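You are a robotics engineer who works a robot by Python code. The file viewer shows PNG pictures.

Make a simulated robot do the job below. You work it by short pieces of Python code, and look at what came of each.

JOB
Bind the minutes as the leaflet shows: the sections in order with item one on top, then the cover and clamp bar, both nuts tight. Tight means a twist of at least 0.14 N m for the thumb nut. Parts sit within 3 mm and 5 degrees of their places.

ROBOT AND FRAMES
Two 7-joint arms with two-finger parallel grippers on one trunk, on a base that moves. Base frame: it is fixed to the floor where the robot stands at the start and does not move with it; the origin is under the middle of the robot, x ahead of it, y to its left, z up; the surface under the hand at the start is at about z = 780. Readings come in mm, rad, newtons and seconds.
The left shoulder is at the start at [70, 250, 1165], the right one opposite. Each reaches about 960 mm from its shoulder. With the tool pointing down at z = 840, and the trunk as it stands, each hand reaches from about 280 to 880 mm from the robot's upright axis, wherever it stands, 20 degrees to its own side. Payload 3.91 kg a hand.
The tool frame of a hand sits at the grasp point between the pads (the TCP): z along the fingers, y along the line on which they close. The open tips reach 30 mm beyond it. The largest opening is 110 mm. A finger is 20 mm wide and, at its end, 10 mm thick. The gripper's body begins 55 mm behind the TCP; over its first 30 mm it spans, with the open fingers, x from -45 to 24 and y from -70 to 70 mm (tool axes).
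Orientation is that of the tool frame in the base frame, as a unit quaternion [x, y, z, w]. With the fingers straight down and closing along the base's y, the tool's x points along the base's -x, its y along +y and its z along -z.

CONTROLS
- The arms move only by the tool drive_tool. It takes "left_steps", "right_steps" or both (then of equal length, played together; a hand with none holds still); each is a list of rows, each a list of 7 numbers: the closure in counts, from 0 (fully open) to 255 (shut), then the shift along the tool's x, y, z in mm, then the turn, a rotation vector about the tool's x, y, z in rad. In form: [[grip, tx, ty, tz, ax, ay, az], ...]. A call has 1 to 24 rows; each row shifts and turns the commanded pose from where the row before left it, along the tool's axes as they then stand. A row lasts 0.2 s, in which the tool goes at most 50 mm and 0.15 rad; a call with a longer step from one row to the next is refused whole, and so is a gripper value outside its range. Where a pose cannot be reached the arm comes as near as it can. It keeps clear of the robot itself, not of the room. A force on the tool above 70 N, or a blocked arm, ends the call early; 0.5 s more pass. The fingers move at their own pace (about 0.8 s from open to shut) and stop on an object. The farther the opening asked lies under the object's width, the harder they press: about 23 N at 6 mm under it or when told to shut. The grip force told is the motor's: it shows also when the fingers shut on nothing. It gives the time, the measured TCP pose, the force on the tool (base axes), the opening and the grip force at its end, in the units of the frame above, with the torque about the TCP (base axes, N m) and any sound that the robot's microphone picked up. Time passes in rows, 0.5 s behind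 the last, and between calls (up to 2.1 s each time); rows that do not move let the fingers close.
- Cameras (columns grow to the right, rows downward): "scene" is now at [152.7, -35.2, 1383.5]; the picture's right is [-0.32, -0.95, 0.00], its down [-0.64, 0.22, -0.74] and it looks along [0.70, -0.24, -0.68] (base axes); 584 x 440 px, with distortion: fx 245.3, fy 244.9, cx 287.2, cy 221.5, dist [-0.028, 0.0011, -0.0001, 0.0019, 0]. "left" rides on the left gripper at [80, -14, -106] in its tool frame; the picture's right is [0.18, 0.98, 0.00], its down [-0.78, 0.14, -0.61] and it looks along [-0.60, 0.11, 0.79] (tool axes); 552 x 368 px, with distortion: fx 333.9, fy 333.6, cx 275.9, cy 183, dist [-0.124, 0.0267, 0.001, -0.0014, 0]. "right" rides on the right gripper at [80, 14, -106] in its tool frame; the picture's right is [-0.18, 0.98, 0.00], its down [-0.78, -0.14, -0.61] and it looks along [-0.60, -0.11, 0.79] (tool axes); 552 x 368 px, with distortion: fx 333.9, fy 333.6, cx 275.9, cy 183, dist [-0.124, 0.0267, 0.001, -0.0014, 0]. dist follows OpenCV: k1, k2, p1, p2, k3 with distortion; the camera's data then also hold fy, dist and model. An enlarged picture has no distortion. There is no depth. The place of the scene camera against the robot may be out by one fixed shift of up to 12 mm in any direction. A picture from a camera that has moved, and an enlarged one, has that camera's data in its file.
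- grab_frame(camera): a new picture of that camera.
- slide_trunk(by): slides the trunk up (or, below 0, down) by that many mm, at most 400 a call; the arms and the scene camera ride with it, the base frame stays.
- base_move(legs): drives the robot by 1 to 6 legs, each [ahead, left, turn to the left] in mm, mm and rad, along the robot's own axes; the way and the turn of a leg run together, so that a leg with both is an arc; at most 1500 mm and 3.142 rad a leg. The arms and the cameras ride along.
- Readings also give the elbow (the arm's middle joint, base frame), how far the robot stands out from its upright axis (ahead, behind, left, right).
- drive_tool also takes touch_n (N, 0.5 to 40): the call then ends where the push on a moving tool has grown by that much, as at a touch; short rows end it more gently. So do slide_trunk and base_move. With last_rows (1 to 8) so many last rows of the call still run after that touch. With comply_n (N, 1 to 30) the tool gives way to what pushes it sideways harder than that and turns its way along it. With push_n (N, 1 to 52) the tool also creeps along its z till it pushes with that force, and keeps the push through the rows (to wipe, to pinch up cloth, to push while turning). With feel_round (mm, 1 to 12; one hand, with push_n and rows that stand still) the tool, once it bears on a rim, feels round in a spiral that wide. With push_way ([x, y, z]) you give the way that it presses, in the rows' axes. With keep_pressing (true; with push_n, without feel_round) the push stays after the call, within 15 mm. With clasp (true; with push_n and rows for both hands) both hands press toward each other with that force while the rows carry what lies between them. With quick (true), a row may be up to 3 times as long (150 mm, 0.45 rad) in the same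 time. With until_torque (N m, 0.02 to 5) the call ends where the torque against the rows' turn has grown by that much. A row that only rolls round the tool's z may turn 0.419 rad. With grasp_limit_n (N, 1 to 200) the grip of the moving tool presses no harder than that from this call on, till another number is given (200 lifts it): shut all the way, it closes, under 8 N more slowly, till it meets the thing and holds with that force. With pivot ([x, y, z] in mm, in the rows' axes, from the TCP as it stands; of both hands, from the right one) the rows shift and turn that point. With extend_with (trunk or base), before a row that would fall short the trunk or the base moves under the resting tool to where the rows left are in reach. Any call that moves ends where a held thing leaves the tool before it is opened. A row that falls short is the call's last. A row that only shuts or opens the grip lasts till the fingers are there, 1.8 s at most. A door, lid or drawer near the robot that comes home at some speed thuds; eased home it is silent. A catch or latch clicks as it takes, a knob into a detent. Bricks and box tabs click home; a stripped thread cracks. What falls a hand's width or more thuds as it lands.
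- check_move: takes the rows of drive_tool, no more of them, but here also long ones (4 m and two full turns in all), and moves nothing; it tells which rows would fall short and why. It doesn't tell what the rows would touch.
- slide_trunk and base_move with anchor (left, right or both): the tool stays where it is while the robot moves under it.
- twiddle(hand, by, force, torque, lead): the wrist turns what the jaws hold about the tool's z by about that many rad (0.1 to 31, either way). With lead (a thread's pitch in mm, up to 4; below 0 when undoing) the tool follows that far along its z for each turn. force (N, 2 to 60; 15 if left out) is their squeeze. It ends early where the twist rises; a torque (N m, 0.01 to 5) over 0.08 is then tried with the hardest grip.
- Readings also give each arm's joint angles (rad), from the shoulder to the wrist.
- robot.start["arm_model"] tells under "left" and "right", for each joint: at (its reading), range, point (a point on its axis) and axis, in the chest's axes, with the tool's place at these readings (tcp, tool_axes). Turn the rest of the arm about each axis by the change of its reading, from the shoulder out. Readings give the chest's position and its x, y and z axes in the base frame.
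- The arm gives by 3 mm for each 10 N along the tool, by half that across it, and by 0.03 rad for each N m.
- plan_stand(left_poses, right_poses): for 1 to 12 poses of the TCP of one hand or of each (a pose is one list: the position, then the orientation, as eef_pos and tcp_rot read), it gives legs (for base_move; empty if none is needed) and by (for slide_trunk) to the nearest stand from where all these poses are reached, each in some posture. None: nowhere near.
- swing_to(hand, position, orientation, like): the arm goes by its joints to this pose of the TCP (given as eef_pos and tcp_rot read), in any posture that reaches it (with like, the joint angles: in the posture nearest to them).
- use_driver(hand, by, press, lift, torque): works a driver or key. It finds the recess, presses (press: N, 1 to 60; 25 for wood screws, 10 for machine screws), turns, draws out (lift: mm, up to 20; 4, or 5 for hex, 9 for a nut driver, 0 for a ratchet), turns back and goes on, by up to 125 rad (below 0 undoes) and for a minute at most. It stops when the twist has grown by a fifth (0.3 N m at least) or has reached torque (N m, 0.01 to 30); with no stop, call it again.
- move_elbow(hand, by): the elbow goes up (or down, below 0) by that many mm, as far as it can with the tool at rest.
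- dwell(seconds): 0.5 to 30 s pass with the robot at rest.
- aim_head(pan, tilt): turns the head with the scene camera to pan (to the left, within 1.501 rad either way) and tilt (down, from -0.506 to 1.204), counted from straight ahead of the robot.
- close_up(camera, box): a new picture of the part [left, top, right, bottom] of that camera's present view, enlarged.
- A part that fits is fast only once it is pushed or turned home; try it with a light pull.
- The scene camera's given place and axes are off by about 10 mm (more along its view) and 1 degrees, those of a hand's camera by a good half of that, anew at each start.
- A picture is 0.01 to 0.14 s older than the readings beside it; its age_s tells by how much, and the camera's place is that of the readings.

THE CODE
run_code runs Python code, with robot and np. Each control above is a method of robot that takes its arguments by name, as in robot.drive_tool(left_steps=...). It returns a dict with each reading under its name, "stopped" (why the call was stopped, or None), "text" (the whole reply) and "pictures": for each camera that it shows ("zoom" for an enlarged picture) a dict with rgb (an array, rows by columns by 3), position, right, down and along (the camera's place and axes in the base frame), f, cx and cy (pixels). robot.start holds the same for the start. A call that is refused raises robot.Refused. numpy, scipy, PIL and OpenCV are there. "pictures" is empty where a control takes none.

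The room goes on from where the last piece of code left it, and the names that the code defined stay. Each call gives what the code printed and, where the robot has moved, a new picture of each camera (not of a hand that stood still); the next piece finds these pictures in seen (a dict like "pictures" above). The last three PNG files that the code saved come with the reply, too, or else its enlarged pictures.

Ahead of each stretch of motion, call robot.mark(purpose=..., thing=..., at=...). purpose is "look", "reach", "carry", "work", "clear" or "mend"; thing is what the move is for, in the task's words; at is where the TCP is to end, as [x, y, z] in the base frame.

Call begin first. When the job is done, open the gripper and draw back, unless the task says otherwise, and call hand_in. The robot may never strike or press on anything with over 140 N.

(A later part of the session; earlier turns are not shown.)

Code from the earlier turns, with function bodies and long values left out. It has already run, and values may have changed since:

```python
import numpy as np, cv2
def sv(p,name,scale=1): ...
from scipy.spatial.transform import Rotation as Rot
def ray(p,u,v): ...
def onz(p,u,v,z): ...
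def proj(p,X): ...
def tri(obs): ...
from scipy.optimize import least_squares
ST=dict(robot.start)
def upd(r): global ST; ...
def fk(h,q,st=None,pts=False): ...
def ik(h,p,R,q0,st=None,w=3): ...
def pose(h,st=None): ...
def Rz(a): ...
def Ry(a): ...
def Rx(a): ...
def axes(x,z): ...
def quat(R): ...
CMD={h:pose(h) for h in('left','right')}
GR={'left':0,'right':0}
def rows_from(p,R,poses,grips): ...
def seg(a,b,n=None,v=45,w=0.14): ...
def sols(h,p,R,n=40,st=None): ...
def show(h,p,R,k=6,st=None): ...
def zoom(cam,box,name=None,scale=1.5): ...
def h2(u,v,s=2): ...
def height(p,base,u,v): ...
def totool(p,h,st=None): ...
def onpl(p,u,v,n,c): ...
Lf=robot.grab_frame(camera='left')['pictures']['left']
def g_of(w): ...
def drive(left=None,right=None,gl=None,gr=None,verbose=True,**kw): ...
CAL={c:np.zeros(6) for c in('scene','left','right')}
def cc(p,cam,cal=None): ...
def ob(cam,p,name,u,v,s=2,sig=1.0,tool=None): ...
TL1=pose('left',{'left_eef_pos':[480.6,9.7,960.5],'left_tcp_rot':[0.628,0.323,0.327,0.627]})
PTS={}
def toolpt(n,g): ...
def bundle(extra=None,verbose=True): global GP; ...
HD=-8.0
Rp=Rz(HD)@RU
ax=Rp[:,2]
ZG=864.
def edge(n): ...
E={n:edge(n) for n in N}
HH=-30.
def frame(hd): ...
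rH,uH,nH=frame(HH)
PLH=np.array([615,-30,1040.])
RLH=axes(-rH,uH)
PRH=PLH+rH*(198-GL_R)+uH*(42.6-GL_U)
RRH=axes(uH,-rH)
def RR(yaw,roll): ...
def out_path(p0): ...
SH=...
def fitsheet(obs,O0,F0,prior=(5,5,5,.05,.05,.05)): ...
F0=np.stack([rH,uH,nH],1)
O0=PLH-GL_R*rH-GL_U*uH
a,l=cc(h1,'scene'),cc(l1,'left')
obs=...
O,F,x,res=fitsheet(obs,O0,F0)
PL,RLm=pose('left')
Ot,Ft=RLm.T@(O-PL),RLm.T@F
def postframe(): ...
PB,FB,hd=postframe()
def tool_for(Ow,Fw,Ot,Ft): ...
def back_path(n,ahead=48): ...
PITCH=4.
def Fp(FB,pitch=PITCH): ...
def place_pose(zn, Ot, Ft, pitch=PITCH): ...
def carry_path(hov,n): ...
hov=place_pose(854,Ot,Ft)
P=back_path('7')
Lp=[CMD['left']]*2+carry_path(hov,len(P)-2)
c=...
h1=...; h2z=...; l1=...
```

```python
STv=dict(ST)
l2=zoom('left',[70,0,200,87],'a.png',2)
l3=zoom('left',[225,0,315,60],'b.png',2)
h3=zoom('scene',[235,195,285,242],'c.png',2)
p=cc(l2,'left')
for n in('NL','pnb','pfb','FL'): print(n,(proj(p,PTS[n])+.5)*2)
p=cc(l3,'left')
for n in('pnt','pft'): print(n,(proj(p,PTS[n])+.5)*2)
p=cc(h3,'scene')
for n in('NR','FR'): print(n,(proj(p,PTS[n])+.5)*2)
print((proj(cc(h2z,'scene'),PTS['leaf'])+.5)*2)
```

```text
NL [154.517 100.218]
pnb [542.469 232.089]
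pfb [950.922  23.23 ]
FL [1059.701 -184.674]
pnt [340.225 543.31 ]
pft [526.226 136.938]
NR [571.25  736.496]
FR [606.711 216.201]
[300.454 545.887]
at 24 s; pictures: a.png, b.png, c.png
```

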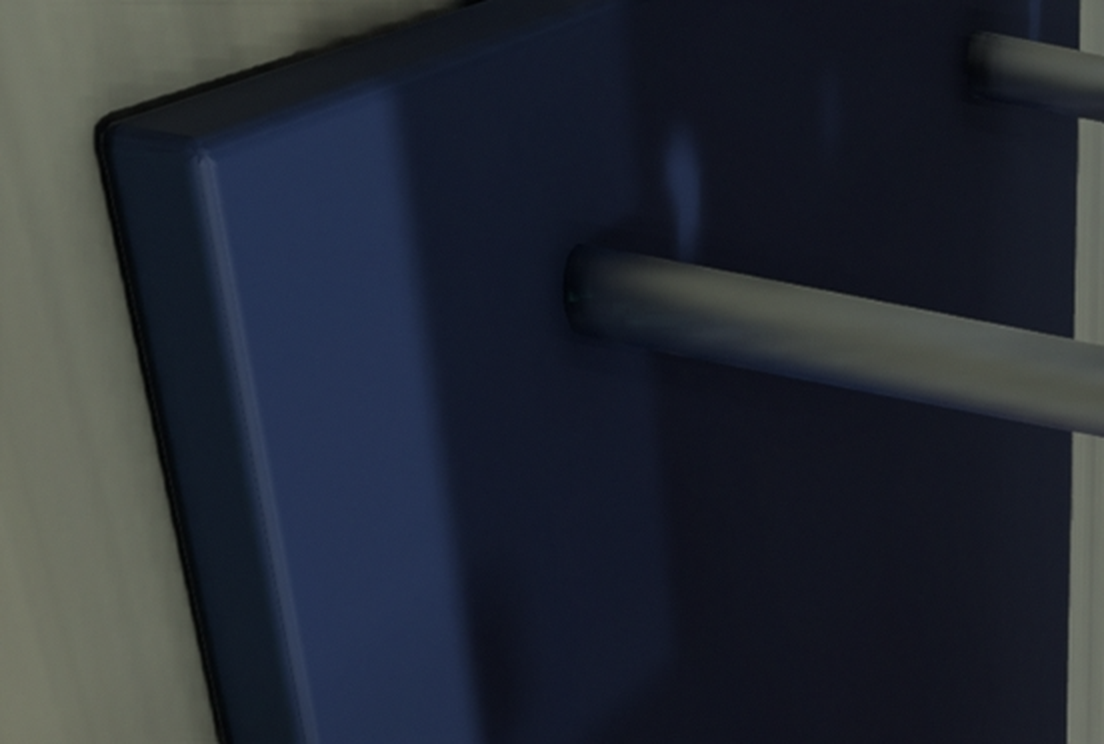

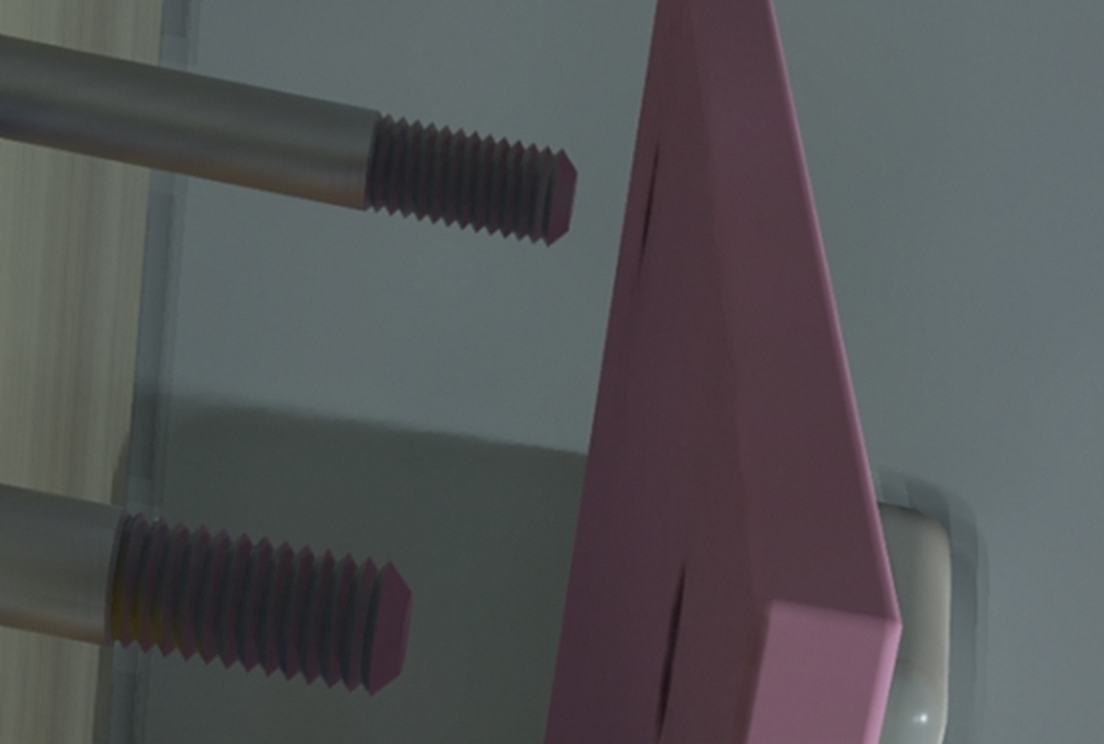

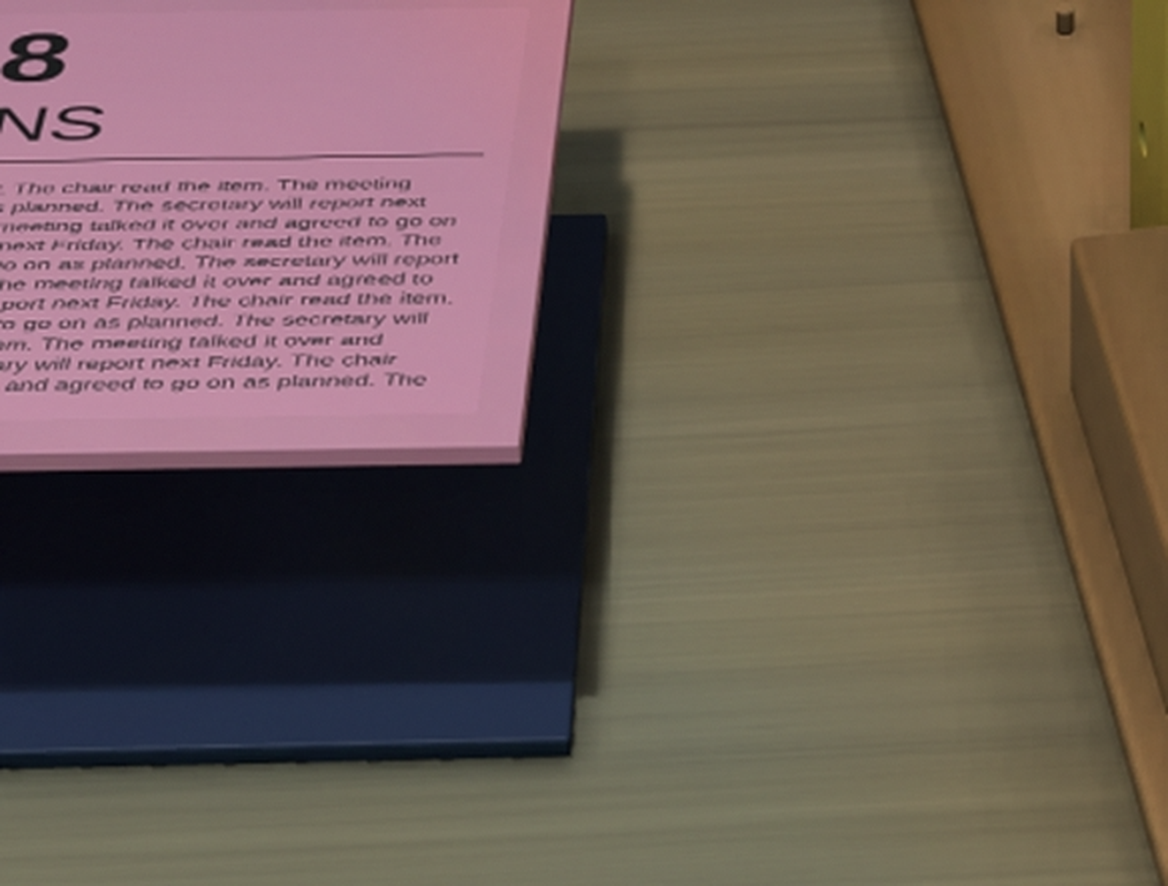

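```python
ZB=PTS['pnb'][2]
BN={'pnb':np.r_[PB[:2],ZB],'pfb':np.r_[(PB+80*FB[:,1])[:2],ZB],'NL':PTS['NL']}
def joint(lobs,lref,sobs,O0,F0,H0=54.3,Hs=0.5):
    def f(x):
        F=F0@Rot.from_rotvec(x[3:6]).as_matrix();O=O0+F0@x[:3];r=[];H=H0+x[12];T=10.5+x[13]
        cal={'left':CAL['left']+x[6:12]}
        W=dict(BN);W['pnt']=BN['pnb']+[0,0,H];W['pft']=BN['pfb']+[0,0,H];W['pns']=BN['pnb']+[0,0,H-T];W['pfs']=BN['pfb']+[0,0,H-T]
        for grp,cam in((lobs,'left'),(lref,'ref'),(sobs,'scene')):
            for p,n,u,v,sg in grp:
                X=W[n] if cam=='ref' else O+F@np.array(SH[n])
                q=cc(p,'scene') if cam=='scene' else cc(p,'left',cal)
                d=(X-q['position'])@q['along']; r+=list((proj(q,X)-h2(u,v))*d/q['f']/sg)
        return np.r_[r,x/np.array([5,5,5,.05,.05,.05,3,3,3,.01,.01,.01,Hs,2])]
    s=least_squares(f,np.zeros(14),x_scale='jac'); x=s.x
    C=np.linalg.inv(s.jac.T@s.jac)
    print('cam',x[6:9],np.degrees(x[9:12]),'H',H0+x[12],'sd',np.sqrt(np.diag(C))[:3],'res',s.fun[:-14].round(1))
    return O0+F0@x[:3],F0@Rot.from_rotvec(x[3:6]).as_matrix(),x
lobs=[(l3,'NL',903,624,.1),(l3,'NLb',768,600,.1),(l1,'hnb',651,367,.1),(l3,'hfb',650,205,.15)]
lref=[(l2,'pnb',580,290,.25),(l2,'pfb',977,66,.3),(l2,'NL',197,148,.5),(l3,'pnt',407,634,.08),(l3,'pft',572,200,.1),(l3,'pns',113,576,.1),(l3,'pfs',371,160,.1)]
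sobs=[(h2z,'FL',450,240,.25),(h2z,'hf',470,333,.2),(h2z,'hn',363,578,.2),(h3,'NR',523,446,.3),(h1,'FR',916,281,.4)]
O,F,x=joint(lobs,lref,sobs,PB+[0,0,854],Fp(FB))
def report(O,F):
    print('near hole off (r,u,z)',FB.T@(O-PB),' far',FB.T@(O+80*F[:,1]-PB-80*FB[:,1]),'rot',np.degrees(Rot.from_matrix(FB.T@F).as_rotvec()))
report(O,F)
PL,RLm=pose('left'); print(RLm.T@(O-PL),Ot); report(PL+RLm@Ot,RLm@Ft)
```

```text
cam [-2.287 -3.269  0.608] [ 0.124  0.055 -0.065] H 54.55345197003949 sd [0.082 0.231 0.209] res [-0.6 -0.1 -0.4 -0.2  1.2  1.3  0.2 -1.2 -0.5 -0.5 -0.3 -0.7  0.2  2.1 -0.2 -0.9  0.1  0.8  0.5 -0.4 -0.5  0.4  0.4  0.3  0.1  0.2  2.1 -0.6 -3.5
  0.3 -1.4  0.5]
near hole off (r,u,z) [ -0.629   1.437 851.022]  far [ -0.529   1.219 845.125] rot [-4.227  0.373 -0.086]
[39.235 -1.836 43.707] [38.048  0.202 40.85 ]
near hole off (r,u,z) [  0.542  -1.268 853.268]  far [  0.537  -1.478 847.475] rot [-4.152 -0.026  0.005]
at 24 s; pictures: none, as the robot has not moved
```

```python
tl=totool(cc(Lf,'left'),'left',{'left_eef_pos':TL1[0],'left_tcp_rot':quat(TL1[1])})
print([onpl(tl,*q,[1,0,0],23.2) for q in((47,216),(490,261))])
rB,uB=FB[:,0],FB[:,1]
def shift(h,d,n=2,R=None):
    a=CMD[h]; return seg(a,(a[0]+np.array(d),a[1] if R is None else R@a[1]),n=n)
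drive(left=shift('left',0.6*rB-1.25*uB+[0,0,-3],2))
LB=[225,0,335,75]
l1=zoom('left',LB,'a.png',2)
h2z=zoom('scene',[185,182,235,230],'c.png',2)
```

```text
[array([ 23.2  , -54.565, -56.799]), array([ 23.2  ,  56.074, -55.948])]
left t 24.8 stop None pos [773.6  25.  851.6] err [-0.483  0.084 -2.206] rot err [0.02 0.15 0.01] F [0.2, 0.8, -0.4] T [0.07, 0.03, 0.03] w 3.8 23.7 q [1.223, 0.36, -1.845, 1.367, -0.578, -0.859, 0.532]
  >> ["left joints allow a turn about the tool's z of: [4.014, -4.712]"]
at 25 s; pictures: scene, right, left, a.png, c.png
```

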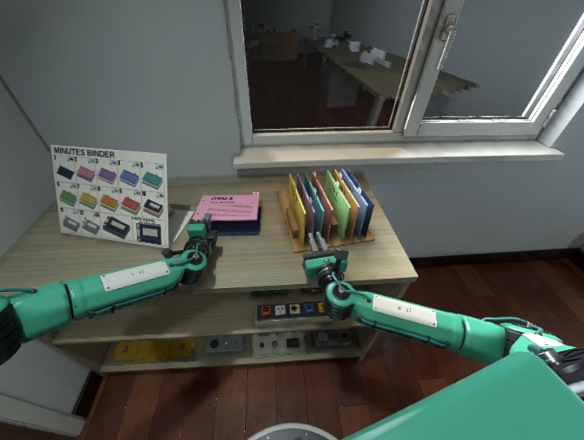

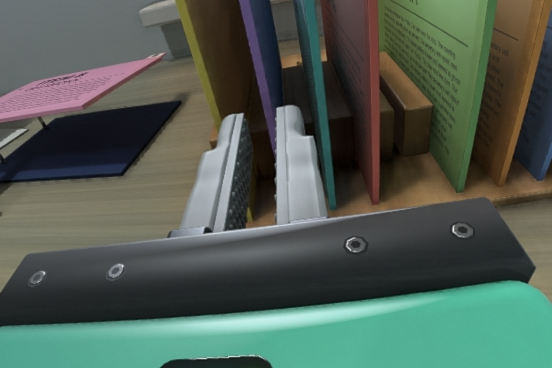

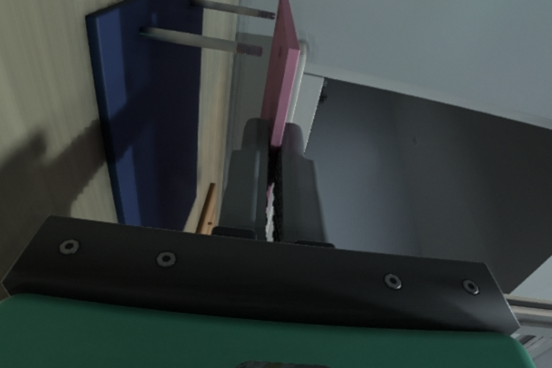

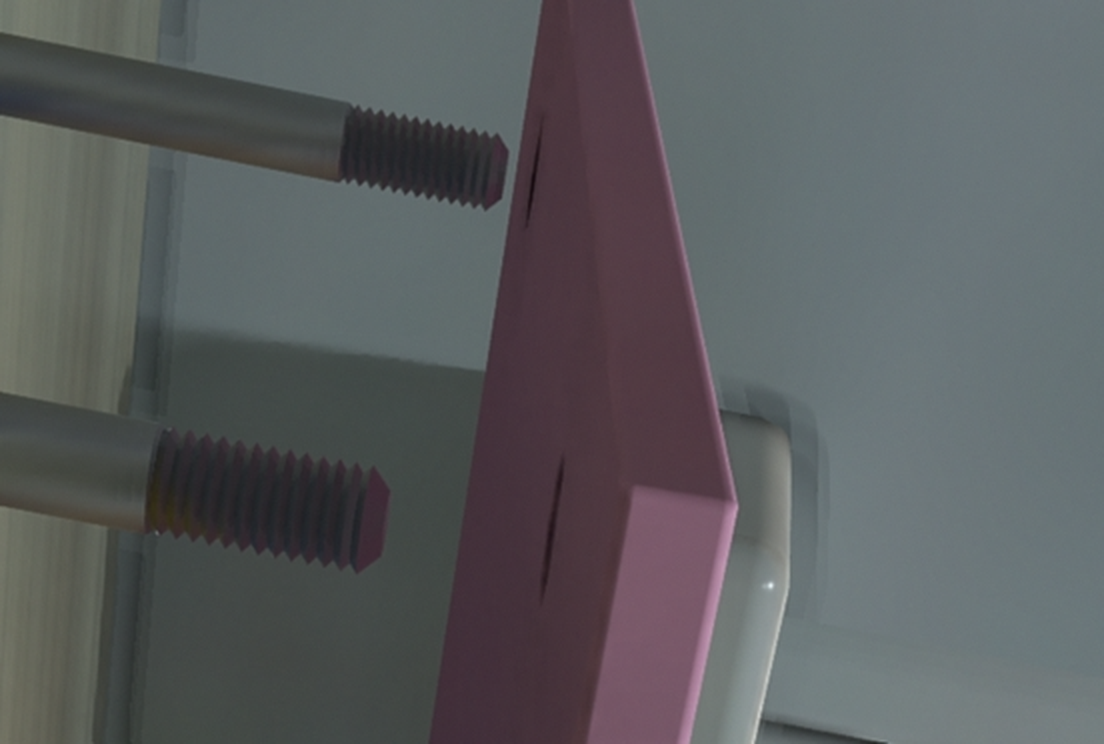

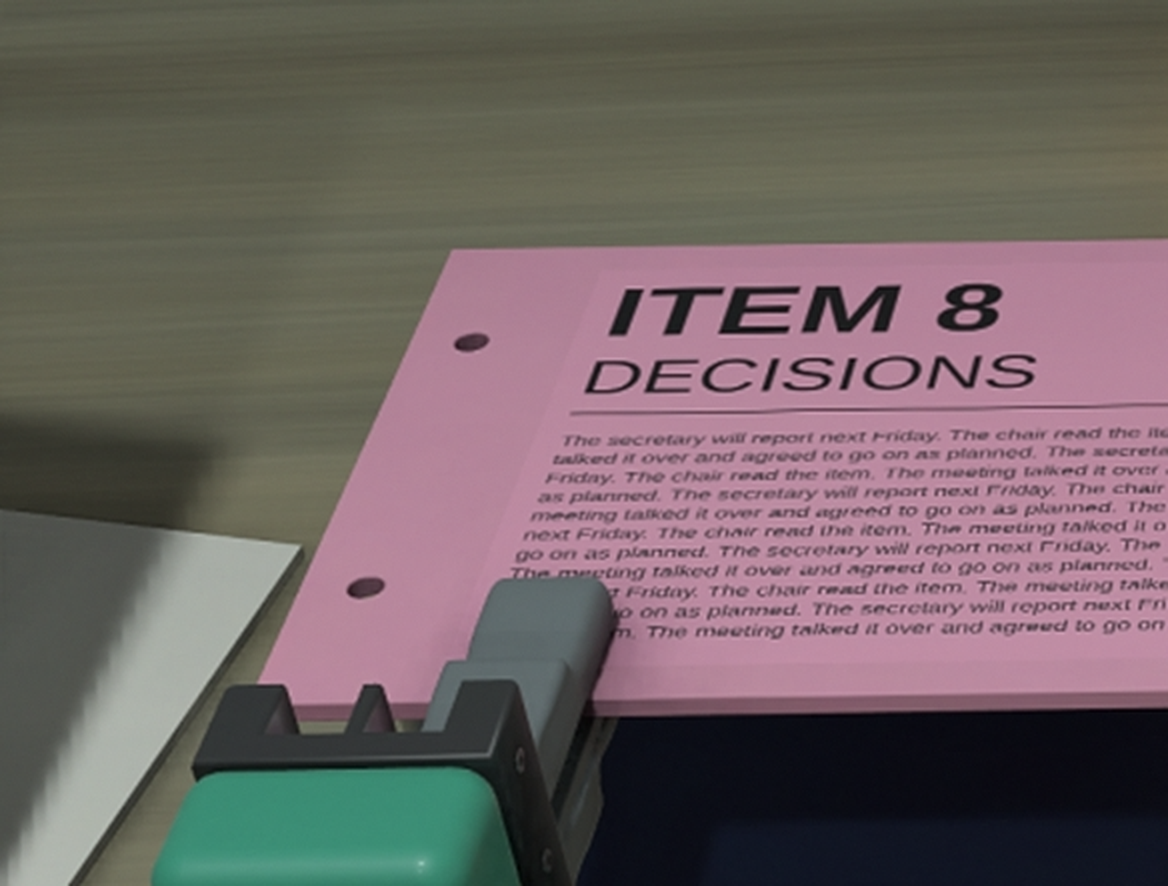

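```python
a=CMD['left']
mid=PB+40*uB; Ryaw=Rz(0.25)
p1=mid+Ryaw@(a[0]-mid)+0.55*rB-0.6*uB
P=[(p1+[0,0,-dz],Ryaw@a[1]) for dz in(1.5,4,8,12,16)]
r=drive(left=P,touch_n=5)
l1=zoom('left',[215,0,345,90],'a.png',2)
h2z=zoom('scene',[185,185,235,233],'c.png',2)
```

```text
left t 26.4 stop None pos [773.8  24.1 836.4] err [ 0.401 -0.08  -1.406] rot err [-0.04  0.11 -0.19] F [0.9, -0.3, -0.6] T [0.07, 0.06, 0.09] w 3.8 22.9 q [1.194, 0.346, -1.841, 1.335, -0.611, -0.857, 0.553]
  >> ["left joints allow a turn about the tool's z of: [4.014, -4.712]"]
at 26 s; pictures: scene, left, a.png, c.png
```

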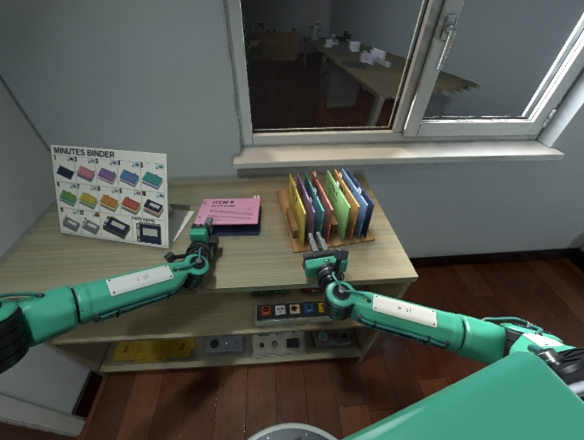

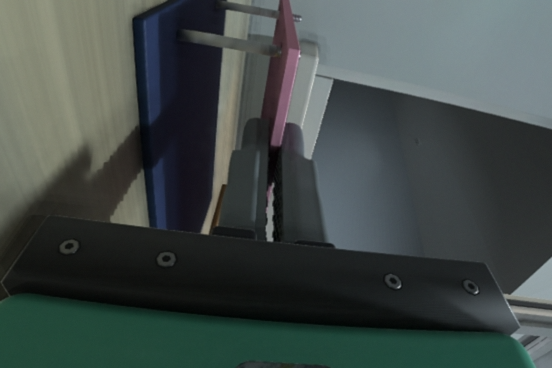

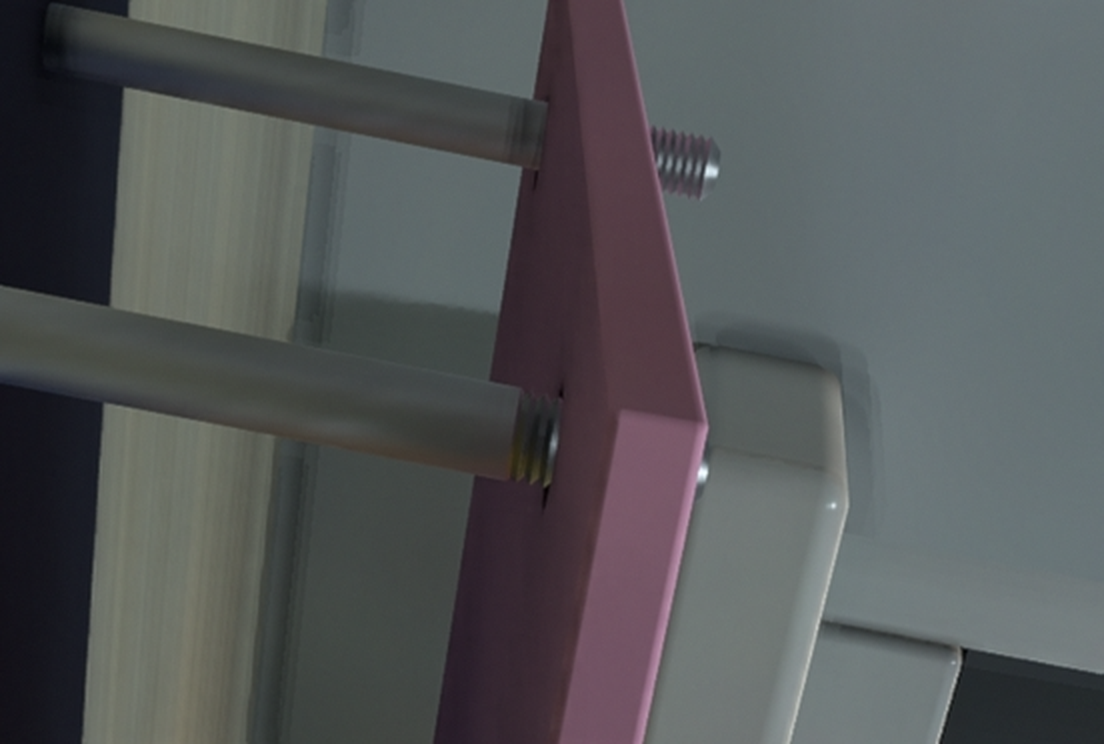

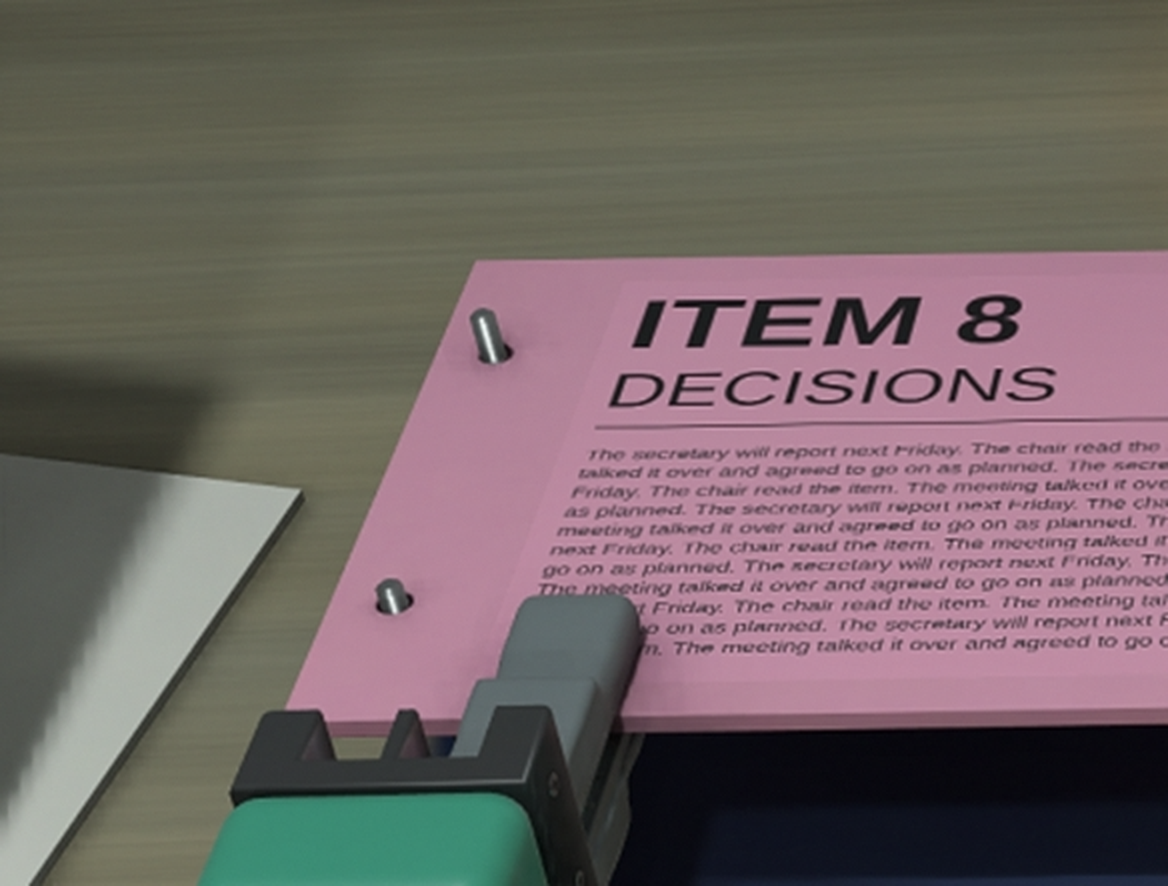

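```python
THR8=dict(cmd=CMD['left'],st=dict(ST),l=l1,s=h2z)
robot.mark(purpose='clear',thing='section item 8',at=(CMD['left'][0]-uB*40).tolist())
r=drive(left=[CMD['left']]*5,gl=[g_of(w) for w in(10,20,32,46,60)])
l1=zoom('left',[100,0,345,200],'a.png',2)
h1=zoom('scene',[185,185,280,250],'b.png',2)
```

```text
left t 28.6 stop None pos [773.4  24.  836.1] err [ 0.001 -0.18  -1.706] rot err [-0.04  0.11 -0.19] F [0.0, -0.9, -1.4] T [-0.01, 0.01, 0.02] w 60.0 0.8 q [1.192, 0.346, -1.838, 1.335, -0.614, -0.857, 0.553]
  >> ['left_mean force: [0.2, -0.01, -1.0]', 'right_mean force: [-0.12, -0.02, -0.19]', "left joints allow a turn about the tool's z of: [4.014, -4.712]"]
at 29 s; pictures: scene, left, a.png, b.png
```

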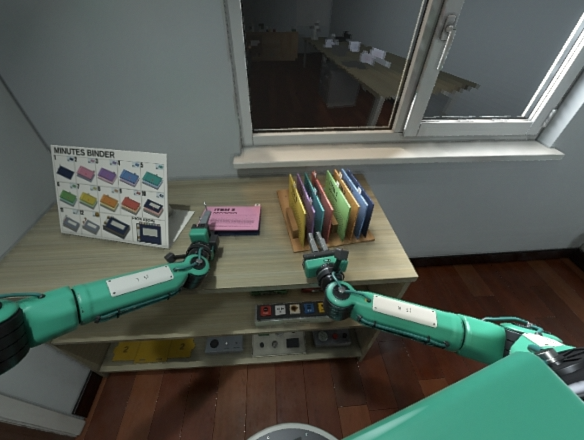

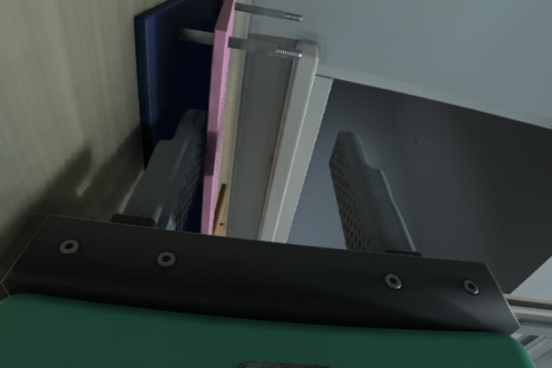

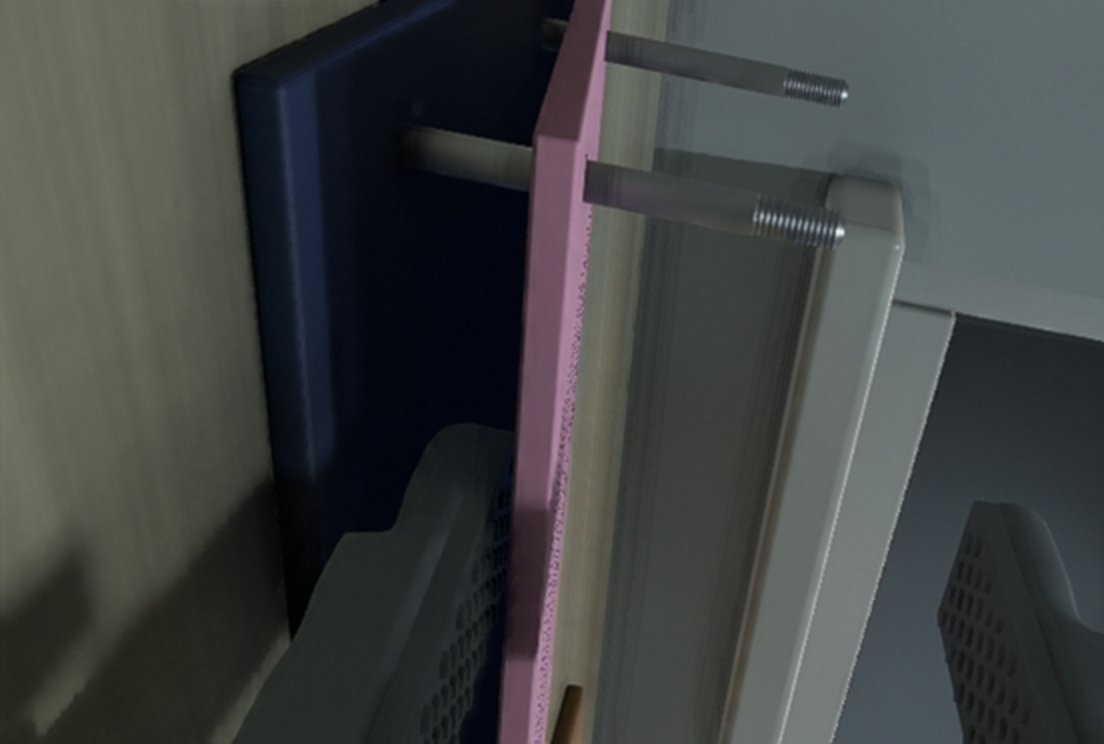

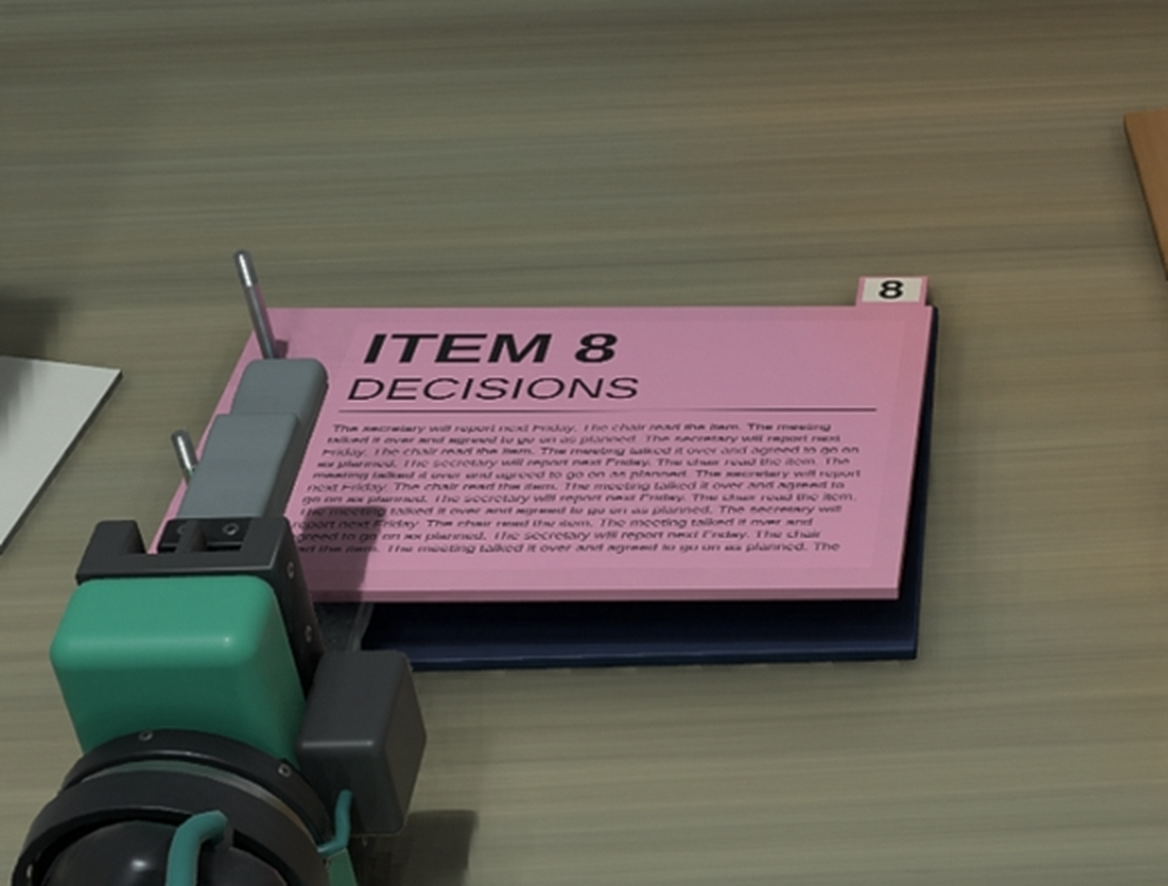

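```python
a=CMD['left']
Lp=[(a[0]-uB*d+[0,0,dz],a[1]) for d,dz in((6,.5),(14,.5),(22,.5),(30,1),(42,3))]
Rr=seg(CMD['right'],(E['7']+[0,-0.4,0],Rp),n=4); Rr.append(Rr[-1])
robot.mark(purpose='reach',thing='section item 7',at=E['7'].tolist())
drive(left=Lp,right=Rr,gl=[g_of(w) for w in(63,65,65,65,65)])
drive(right=[CMD['right']],gr=255)
l1=zoom('left',[100,0,345,200],'a.png',2)
h1=zoom('scene',[185,185,280,250],'b.png',2)
```

```text
left t 30.2 stop None pos [732.2  35.5 839.8] err [-1.145 -1.317 -1.006] rot err [ 0.09  0.2  -0.2 ] F [-0.2, -0.1, -0.4] T [-0.01, -0.02, 0.04] w 64.9 0.0 q [1.187, 0.422, -1.854, 1.499, -0.606, -0.942, 0.506]
right t 30.2 stop None pos [ 619.1 -274.7  863.4] err [ 0.135  1.325 -0.6  ] rot err [ 0.32 -0.1  -0.11] F [0.4, 0.1, -0.5] T [0.01, -0.01, -0.02] w 13.0 0.0 q [0.307, 0.768, -0.833, 1.948, -0.852, -0.99, -1.546]
  >> ["left joints allow a turn about the tool's z of: [4.014, -4.712]", "right joints allow a turn about the tool's z of: [4.363, -1.745]"]
right t 30.8 stop None pos [ 619.1 -274.4  863.5] err [ 0.135  1.625 -0.5  ] rot err [ 0.16 -0.01 -0.11] F [-0.3, 0.3, -0.6] T [-0.1, -0.03, -0.04] w 4.1 22.9 q [0.309, 0.766, -0.834, 1.946, -0.852, -0.993, -1.55]
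  >> ['left_mean force: [-0.25, 0.37, 0.2]', 'right_mean force: [0.07, -0.85, 0.58]', "right joints allow a turn about the tool's z of: [4.363, -1.745]"]
at 31 s; pictures: scene, right, left, a.png, b.png
```

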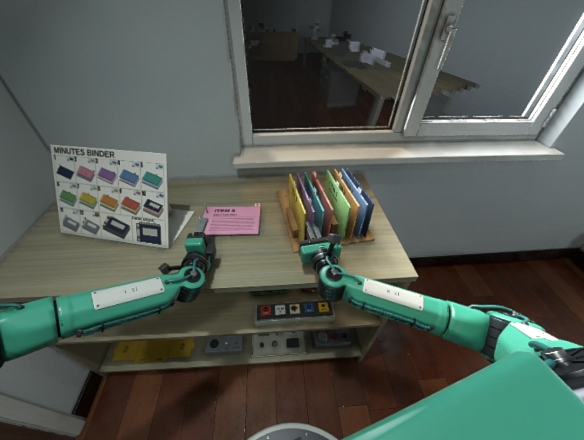

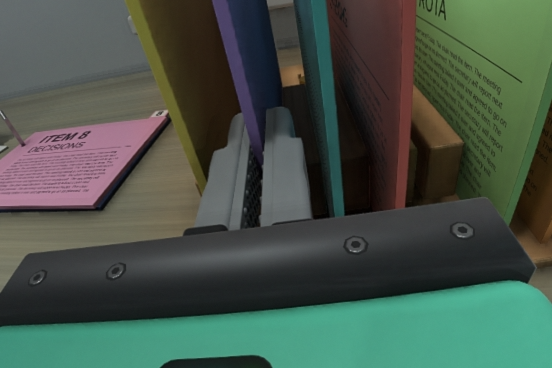

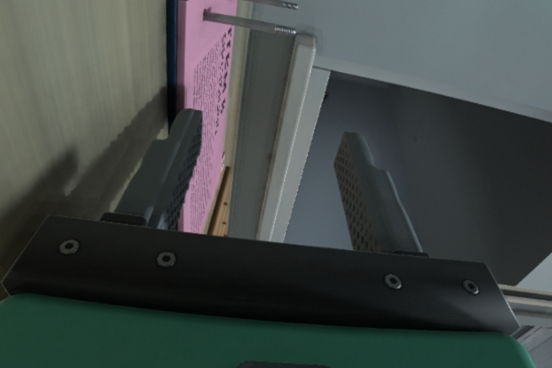

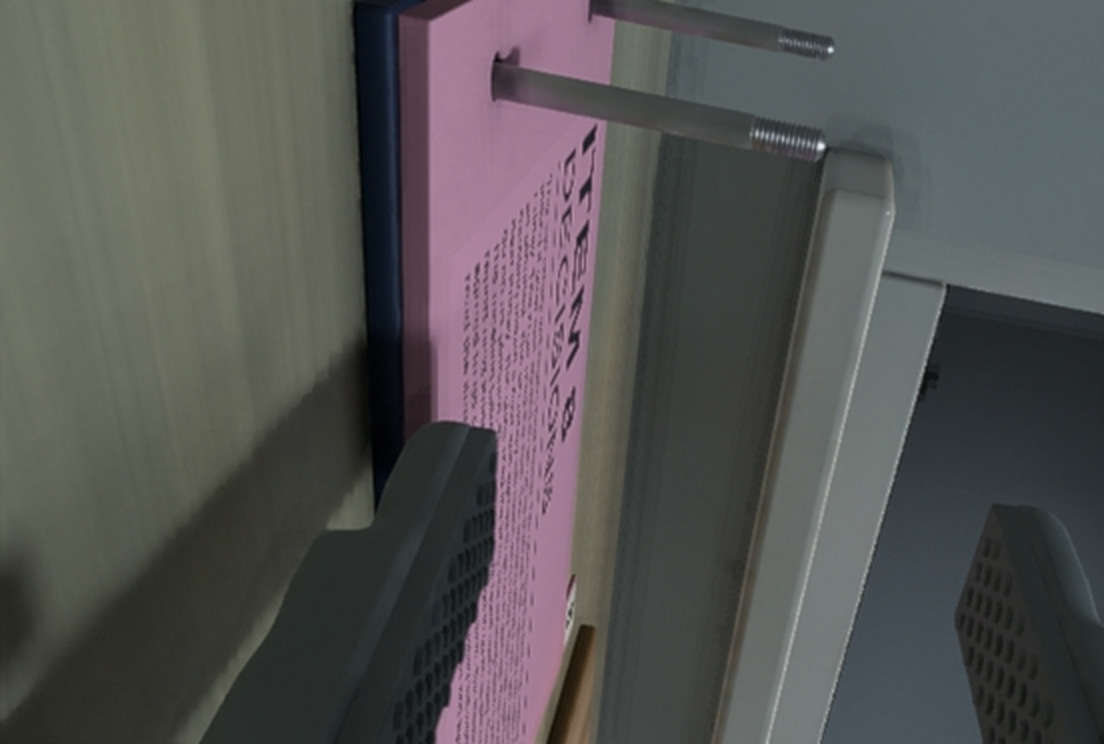

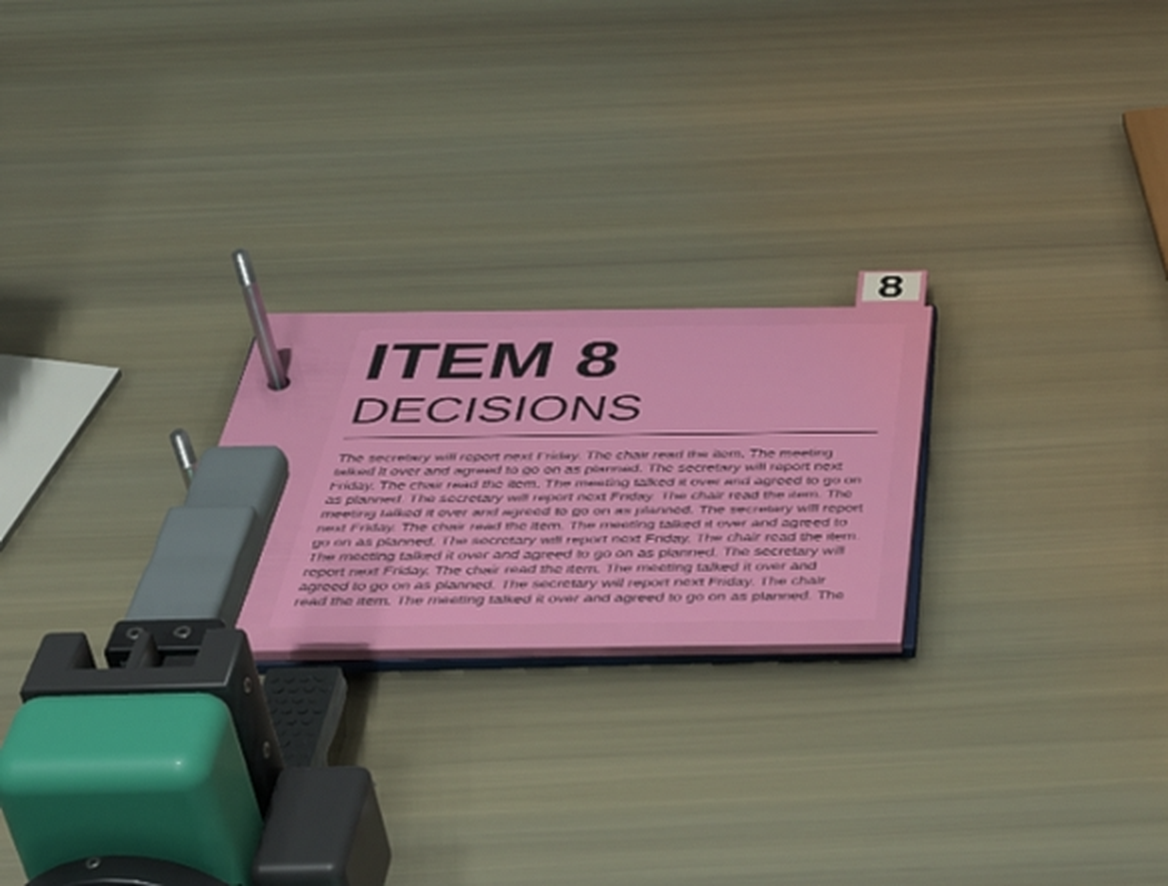

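```python
LEFTCAL=CAL['left']+np.r_[-2.287,-3.269,0.608,np.radians([0.124,0.055,-0.065])]
THR=THR8['cmd']; print(THR[0])
def ease(n): t=np.arange(1,n+1)/n; return t*t*(3-2*t)
def present(n,gl0):
    P=out_path(CMD['right'][0]); a=CMD['left']; b=(PLH-uH*55+[0.5,0.3,2.5],RLH); S=seg(a,b,n=1000); Lp=[]
    k=14
    for s in ease(k):
        sxy=1-(1-s)**1.5
        Lp.append((a[0]+(b[0]-a[0])*[sxy,sxy,s],S[max(0,int(round(s*1000))-1)][1]))
    Lp+=[b]*(len(P)-k)
    c=robot.check_move(right_steps=rows_from(*CMD['right'],P,[255]*24),left_steps=rows_from(*CMD['left'],Lp,[200]*24))['text']
    assert 'every row' in c,c
    robot.mark(purpose='carry',thing=NAME(n)+', to the left hand',at=PRH.tolist())
    r=drive(left=Lp,right=P,gl=[gl0]*2+[g_of(20)]*(len(P)-2),gr=255)
    assert r['stopped'] is None and r['right_grip_width']>2
    return zoom('scene',[190,150,320,230],'h.png',2)
def NAME(n): return 'cover' if n=='C' else 'section item '+n
def blob(p,uv,rad=22):
    im=cv2.GaussianBlur(p['rgb'].astype(np.float32),(0,0),0.7); u,v=np.round(uv).astype(int)
    w=im[v-rad:v+rad+1,u-rad:u+rad+1]; 
    c=np.median(w[rad-12:rad+13,rad-12:rad+13].reshape(-1,3),0)
    g=w.sum(2); 
    m0=cv2.morphologyEx(g,cv2.MORPH_BLACKHAT,cv2.getStructuringElement(cv2.MORPH_ELLIPSE,(27,27)))
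    yy,xx=np.mgrid[-rad:rad+1,-rad:rad+1]; sc=cv2.GaussianBlur(m0,(0,0),2.5)*(np.hypot(xx,yy)<rad-7)
    j,i=np.unravel_index(sc.argmax(),sc.shape)
    m=(m0>0.3*sc.max()).astype(np.uint8); _,lab=cv2.connectedComponents(m); m=lab==lab[j,i]
    return np.array([u+xx[m].mean(),v+yy[m].mean()]),int(m.sum())
def holes(p,O,F):
    q=cc(p,'scene'); return [blob(p,proj(q,O+F@np.array(SH[n]))) for n in('hn','hf')]
def check_present(h1,z=1042.5):
    q=cc(h1,'scene'); out=[]
    for uv,a in holes(h1,O0+[0,0,1],F0):
        X=onz(q,*uv,z)-O0; out.append((X@rH,X@uH,a))
    print('holes r,u,area',np.array(out)); return np.array(out)
def takeover(n,d=(0,0,0)):
    t=PLH+[0.5,0.3,2.5]+np.array(d)
    robot.mark(purpose='reach',thing=NAME(n)+', taken over by the left hand',at=t.tolist())
    r=drive(left=seg(CMD['left'],(t,RLH),n=3)); assert r['stopped'] is None and np.linalg.norm(r['left_force'])<3
    r=drive(left=[CMD['left']],gl=255); assert r['left_grip_width']>1.5 and r['left_finger_force']>15
    robot.mark(purpose='clear',thing=NAME(n),at=(PRH+rH*45).tolist())
    drive(right=[CMD['right']],gr=g_of(16))
h1=present('7',GR['left'])
o=check_present(h1)
```

```text
[773.399  24.18  837.806]
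left t 35.2 stop None pos [ 568.7   -4.3 1041.7] err [ 0.831 -2.1   -0.8  ] rot err [ 0.1   0.15 -0.2 ] F [0.2, 0.3, -0.2] T [0.01, 0.04, 0.01] w 19.9 0.0 q [1.442, 0.588, -1.82, 2.199, -0.374, -1.134, 0.211]
right t 35.2 stop None pos [ 605.4 -208.6 1040. ] err [-0.268  0.764  0.   ] rot err [-0.17  0.3   0.1 ] F [0.0, -0.2, -0.8] T [-0.1, 0.06, 0.01] w 4.1 23.0 q [1.319, 1.176, -1.604, 1.934, 0.452, 0.34, -0.672]
  >> ["left joints allow a turn about the tool's z of: [4.014, -4.712]", "right joints allow a turn about the tool's z of: [4.189, -3.665]"]
holes r,u,area [[-0.685  0.628 82.   ]
 [-1.023 81.203 64.   ]]
at 35 s; pictures: scene, right, left, h.png
```

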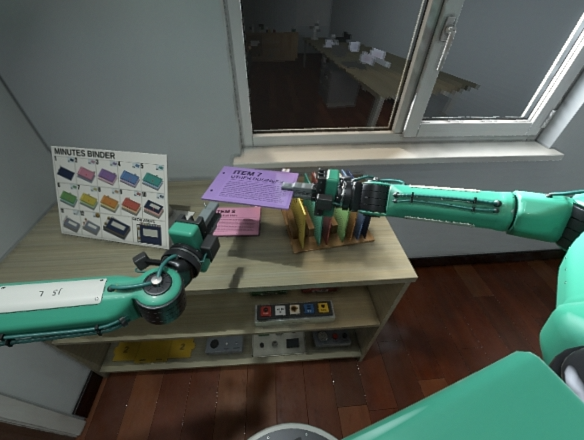

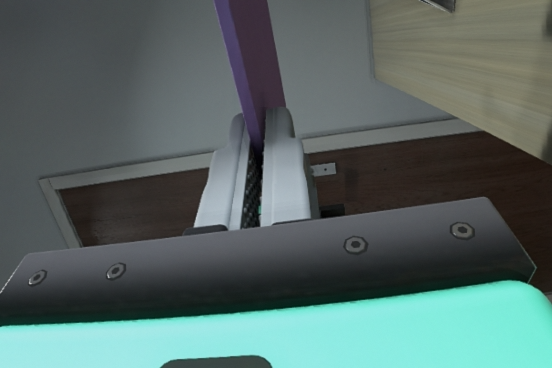

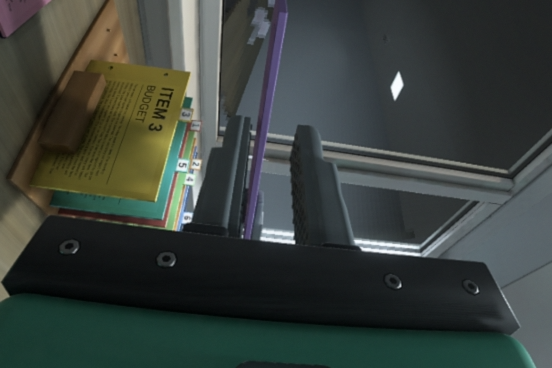

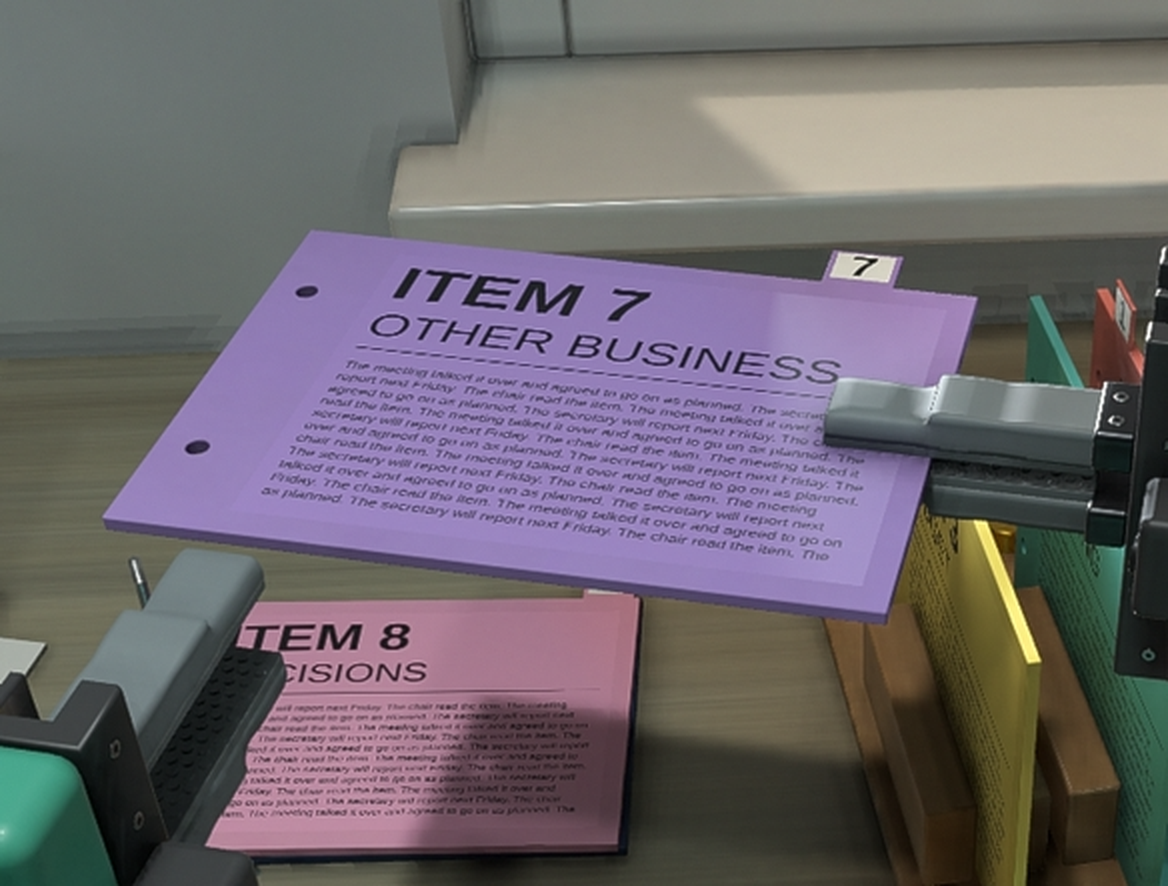

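```python
def to_hover(n,nxt,d=(0,0,0),up=19.):
    hov=(THR[0]+[0,0,up]+np.array(d),THR[1])
    if nxt:
        P=back_path(nxt)
    else:
        P=nxt_path()
    Lp=[CMD['left']]*2+carry_path(hov,len(P)-2)
    c=robot.check_move(right_steps=rows_from(*CMD['right'],P,[200]*24),left_steps=rows_from(*CMD['left'],Lp,[255]*24))['text']
    assert 'every row' in c,c
    robot.mark(purpose='carry',thing=NAME(n)+', onto the posts',at=THR[0].tolist())
    r=drive(left=Lp,right=P,gl=255,gr=[g_of(16)]*4+[g_of(13)]*(len(P)-4))
    return look()
def look():
    global l1,hs
    l1=zoom('left',LB,'l.png',2); hs=zoom('scene',[185,182,235,230],'s.png',2)
    hb=holes(hs,PB+[0,0,851],Fp(FB)); print([((uv+.5)*2-.5,a) for uv,a in hb]); return hb
P=back_path('6')
print([(p.round(),) for p,R in P][::3])
for p,R in P:
    pts=np.array([p+R@k for k in([0,0,30],[24,55,-55],[24,-55,-55],[-45,0,-55],[100,30,-100],[100,0,-110])])
    loc=(pts-E['8'])@np.stack([ax,np.cross([0,0,1],ax),[0,0,1]],1)
    assert all(k[0]<-12 or k[2]+ZG>975 for k in loc),loc
takeover('7',(0,0,-1.5))
hb=to_hover('7','6')
```

```text
[(array([ 598., -222., 1040.]),), (array([ 561., -262., 1028.]),), (array([ 533., -306.,  990.]),), (array([ 519., -360.,  941.]),), (array([ 523., -407.,  894.]),), (array([ 548., -429.,  864.]),)]
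left t 36.3 stop None pos [ 617.2  -28.8 1040.3] err [ 1.7  0.9 -0.7] rot err [ 0.    0.   -0.27] F [-0.5, -0.2, 0.7] T [0.02, 0.01, -0.01] w 19.9 0.1 q [1.456, 0.511, -1.796, 2.039, -0.346, -1.045, 0.236]
  >> ["left joints allow a turn about the tool's z of: [4.014, -4.363]"]
left t 37.0 stop None pos [ 617.2  -29.1 1039.8] err [ 1.7  0.6 -1.2] rot err [ 0.06  0.22 -0.27] F [-0.4, -0.7, -0.5] T [0.02, 0.01, 0.08] w 3.8 23.0 q [1.454, 0.511, -1.796, 2.039, -0.344, -1.044, 0.236]
  >> ['left_mean force: [-0.18, 0.01, -0.17]', 'right_mean force: [0.17, 0.08, -0.64]', "left joints allow a turn about the tool's z of: [4.014, -4.363]"]
right t 37.5 stop None pos [ 605.3 -208.2 1040.4] err [-0.368  1.164  0.4  ] rot err [0.04 0.16 0.  ] F [-0.4, -0.7, -0.6] T [0.02, 0.02, 0.02] w 16.0 0.1 q [1.312, 1.178, -1.595, 1.937, 0.459, 0.339, -0.674]
  >> ['left_mean force: [-0.52, 0.01, 0.06]', 'right_mean force: [-0.13, 0.38, -0.46]', "right joints allow a turn about the tool's z of: [4.189, -3.665]"]
left t 42.4 stop None pos [772.4  23.2 857.1] err [-0.999 -0.98   0.294] rot err [0.15 0.14 0.09] F [-0.3, 0.9, -1.1] T [0.06, 0.08, 0.0] w 3.8 22.7 q [1.206, 0.361, -1.817, 1.372, -0.576, -0.857, 0.503]
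right t 42.4 stop None pos [ 549.  -430.1  864.2] err [ 0.509 -0.753  0.2  ] rot err [ 0.16 -0.01 -0.11] F [-0.7, 1.5, 1.0] T [-0.01, -0.02, -0.01] w 12.8 0.0 q [-0.284, 0.552, 0.054, 2.018, -0.679, -0.351, -1.936]
  >> ["left joints allow a turn about the tool's z of: [4.014, -4.712]", "right joints allow a turn about the tool's z of: [4.014, -1.92]"]
[(array([366.68 , 599.466]), 178), (array([466.651, 353.527]), 146)]
at 42 s; pictures: scene, right, left, l.png, s.png
```

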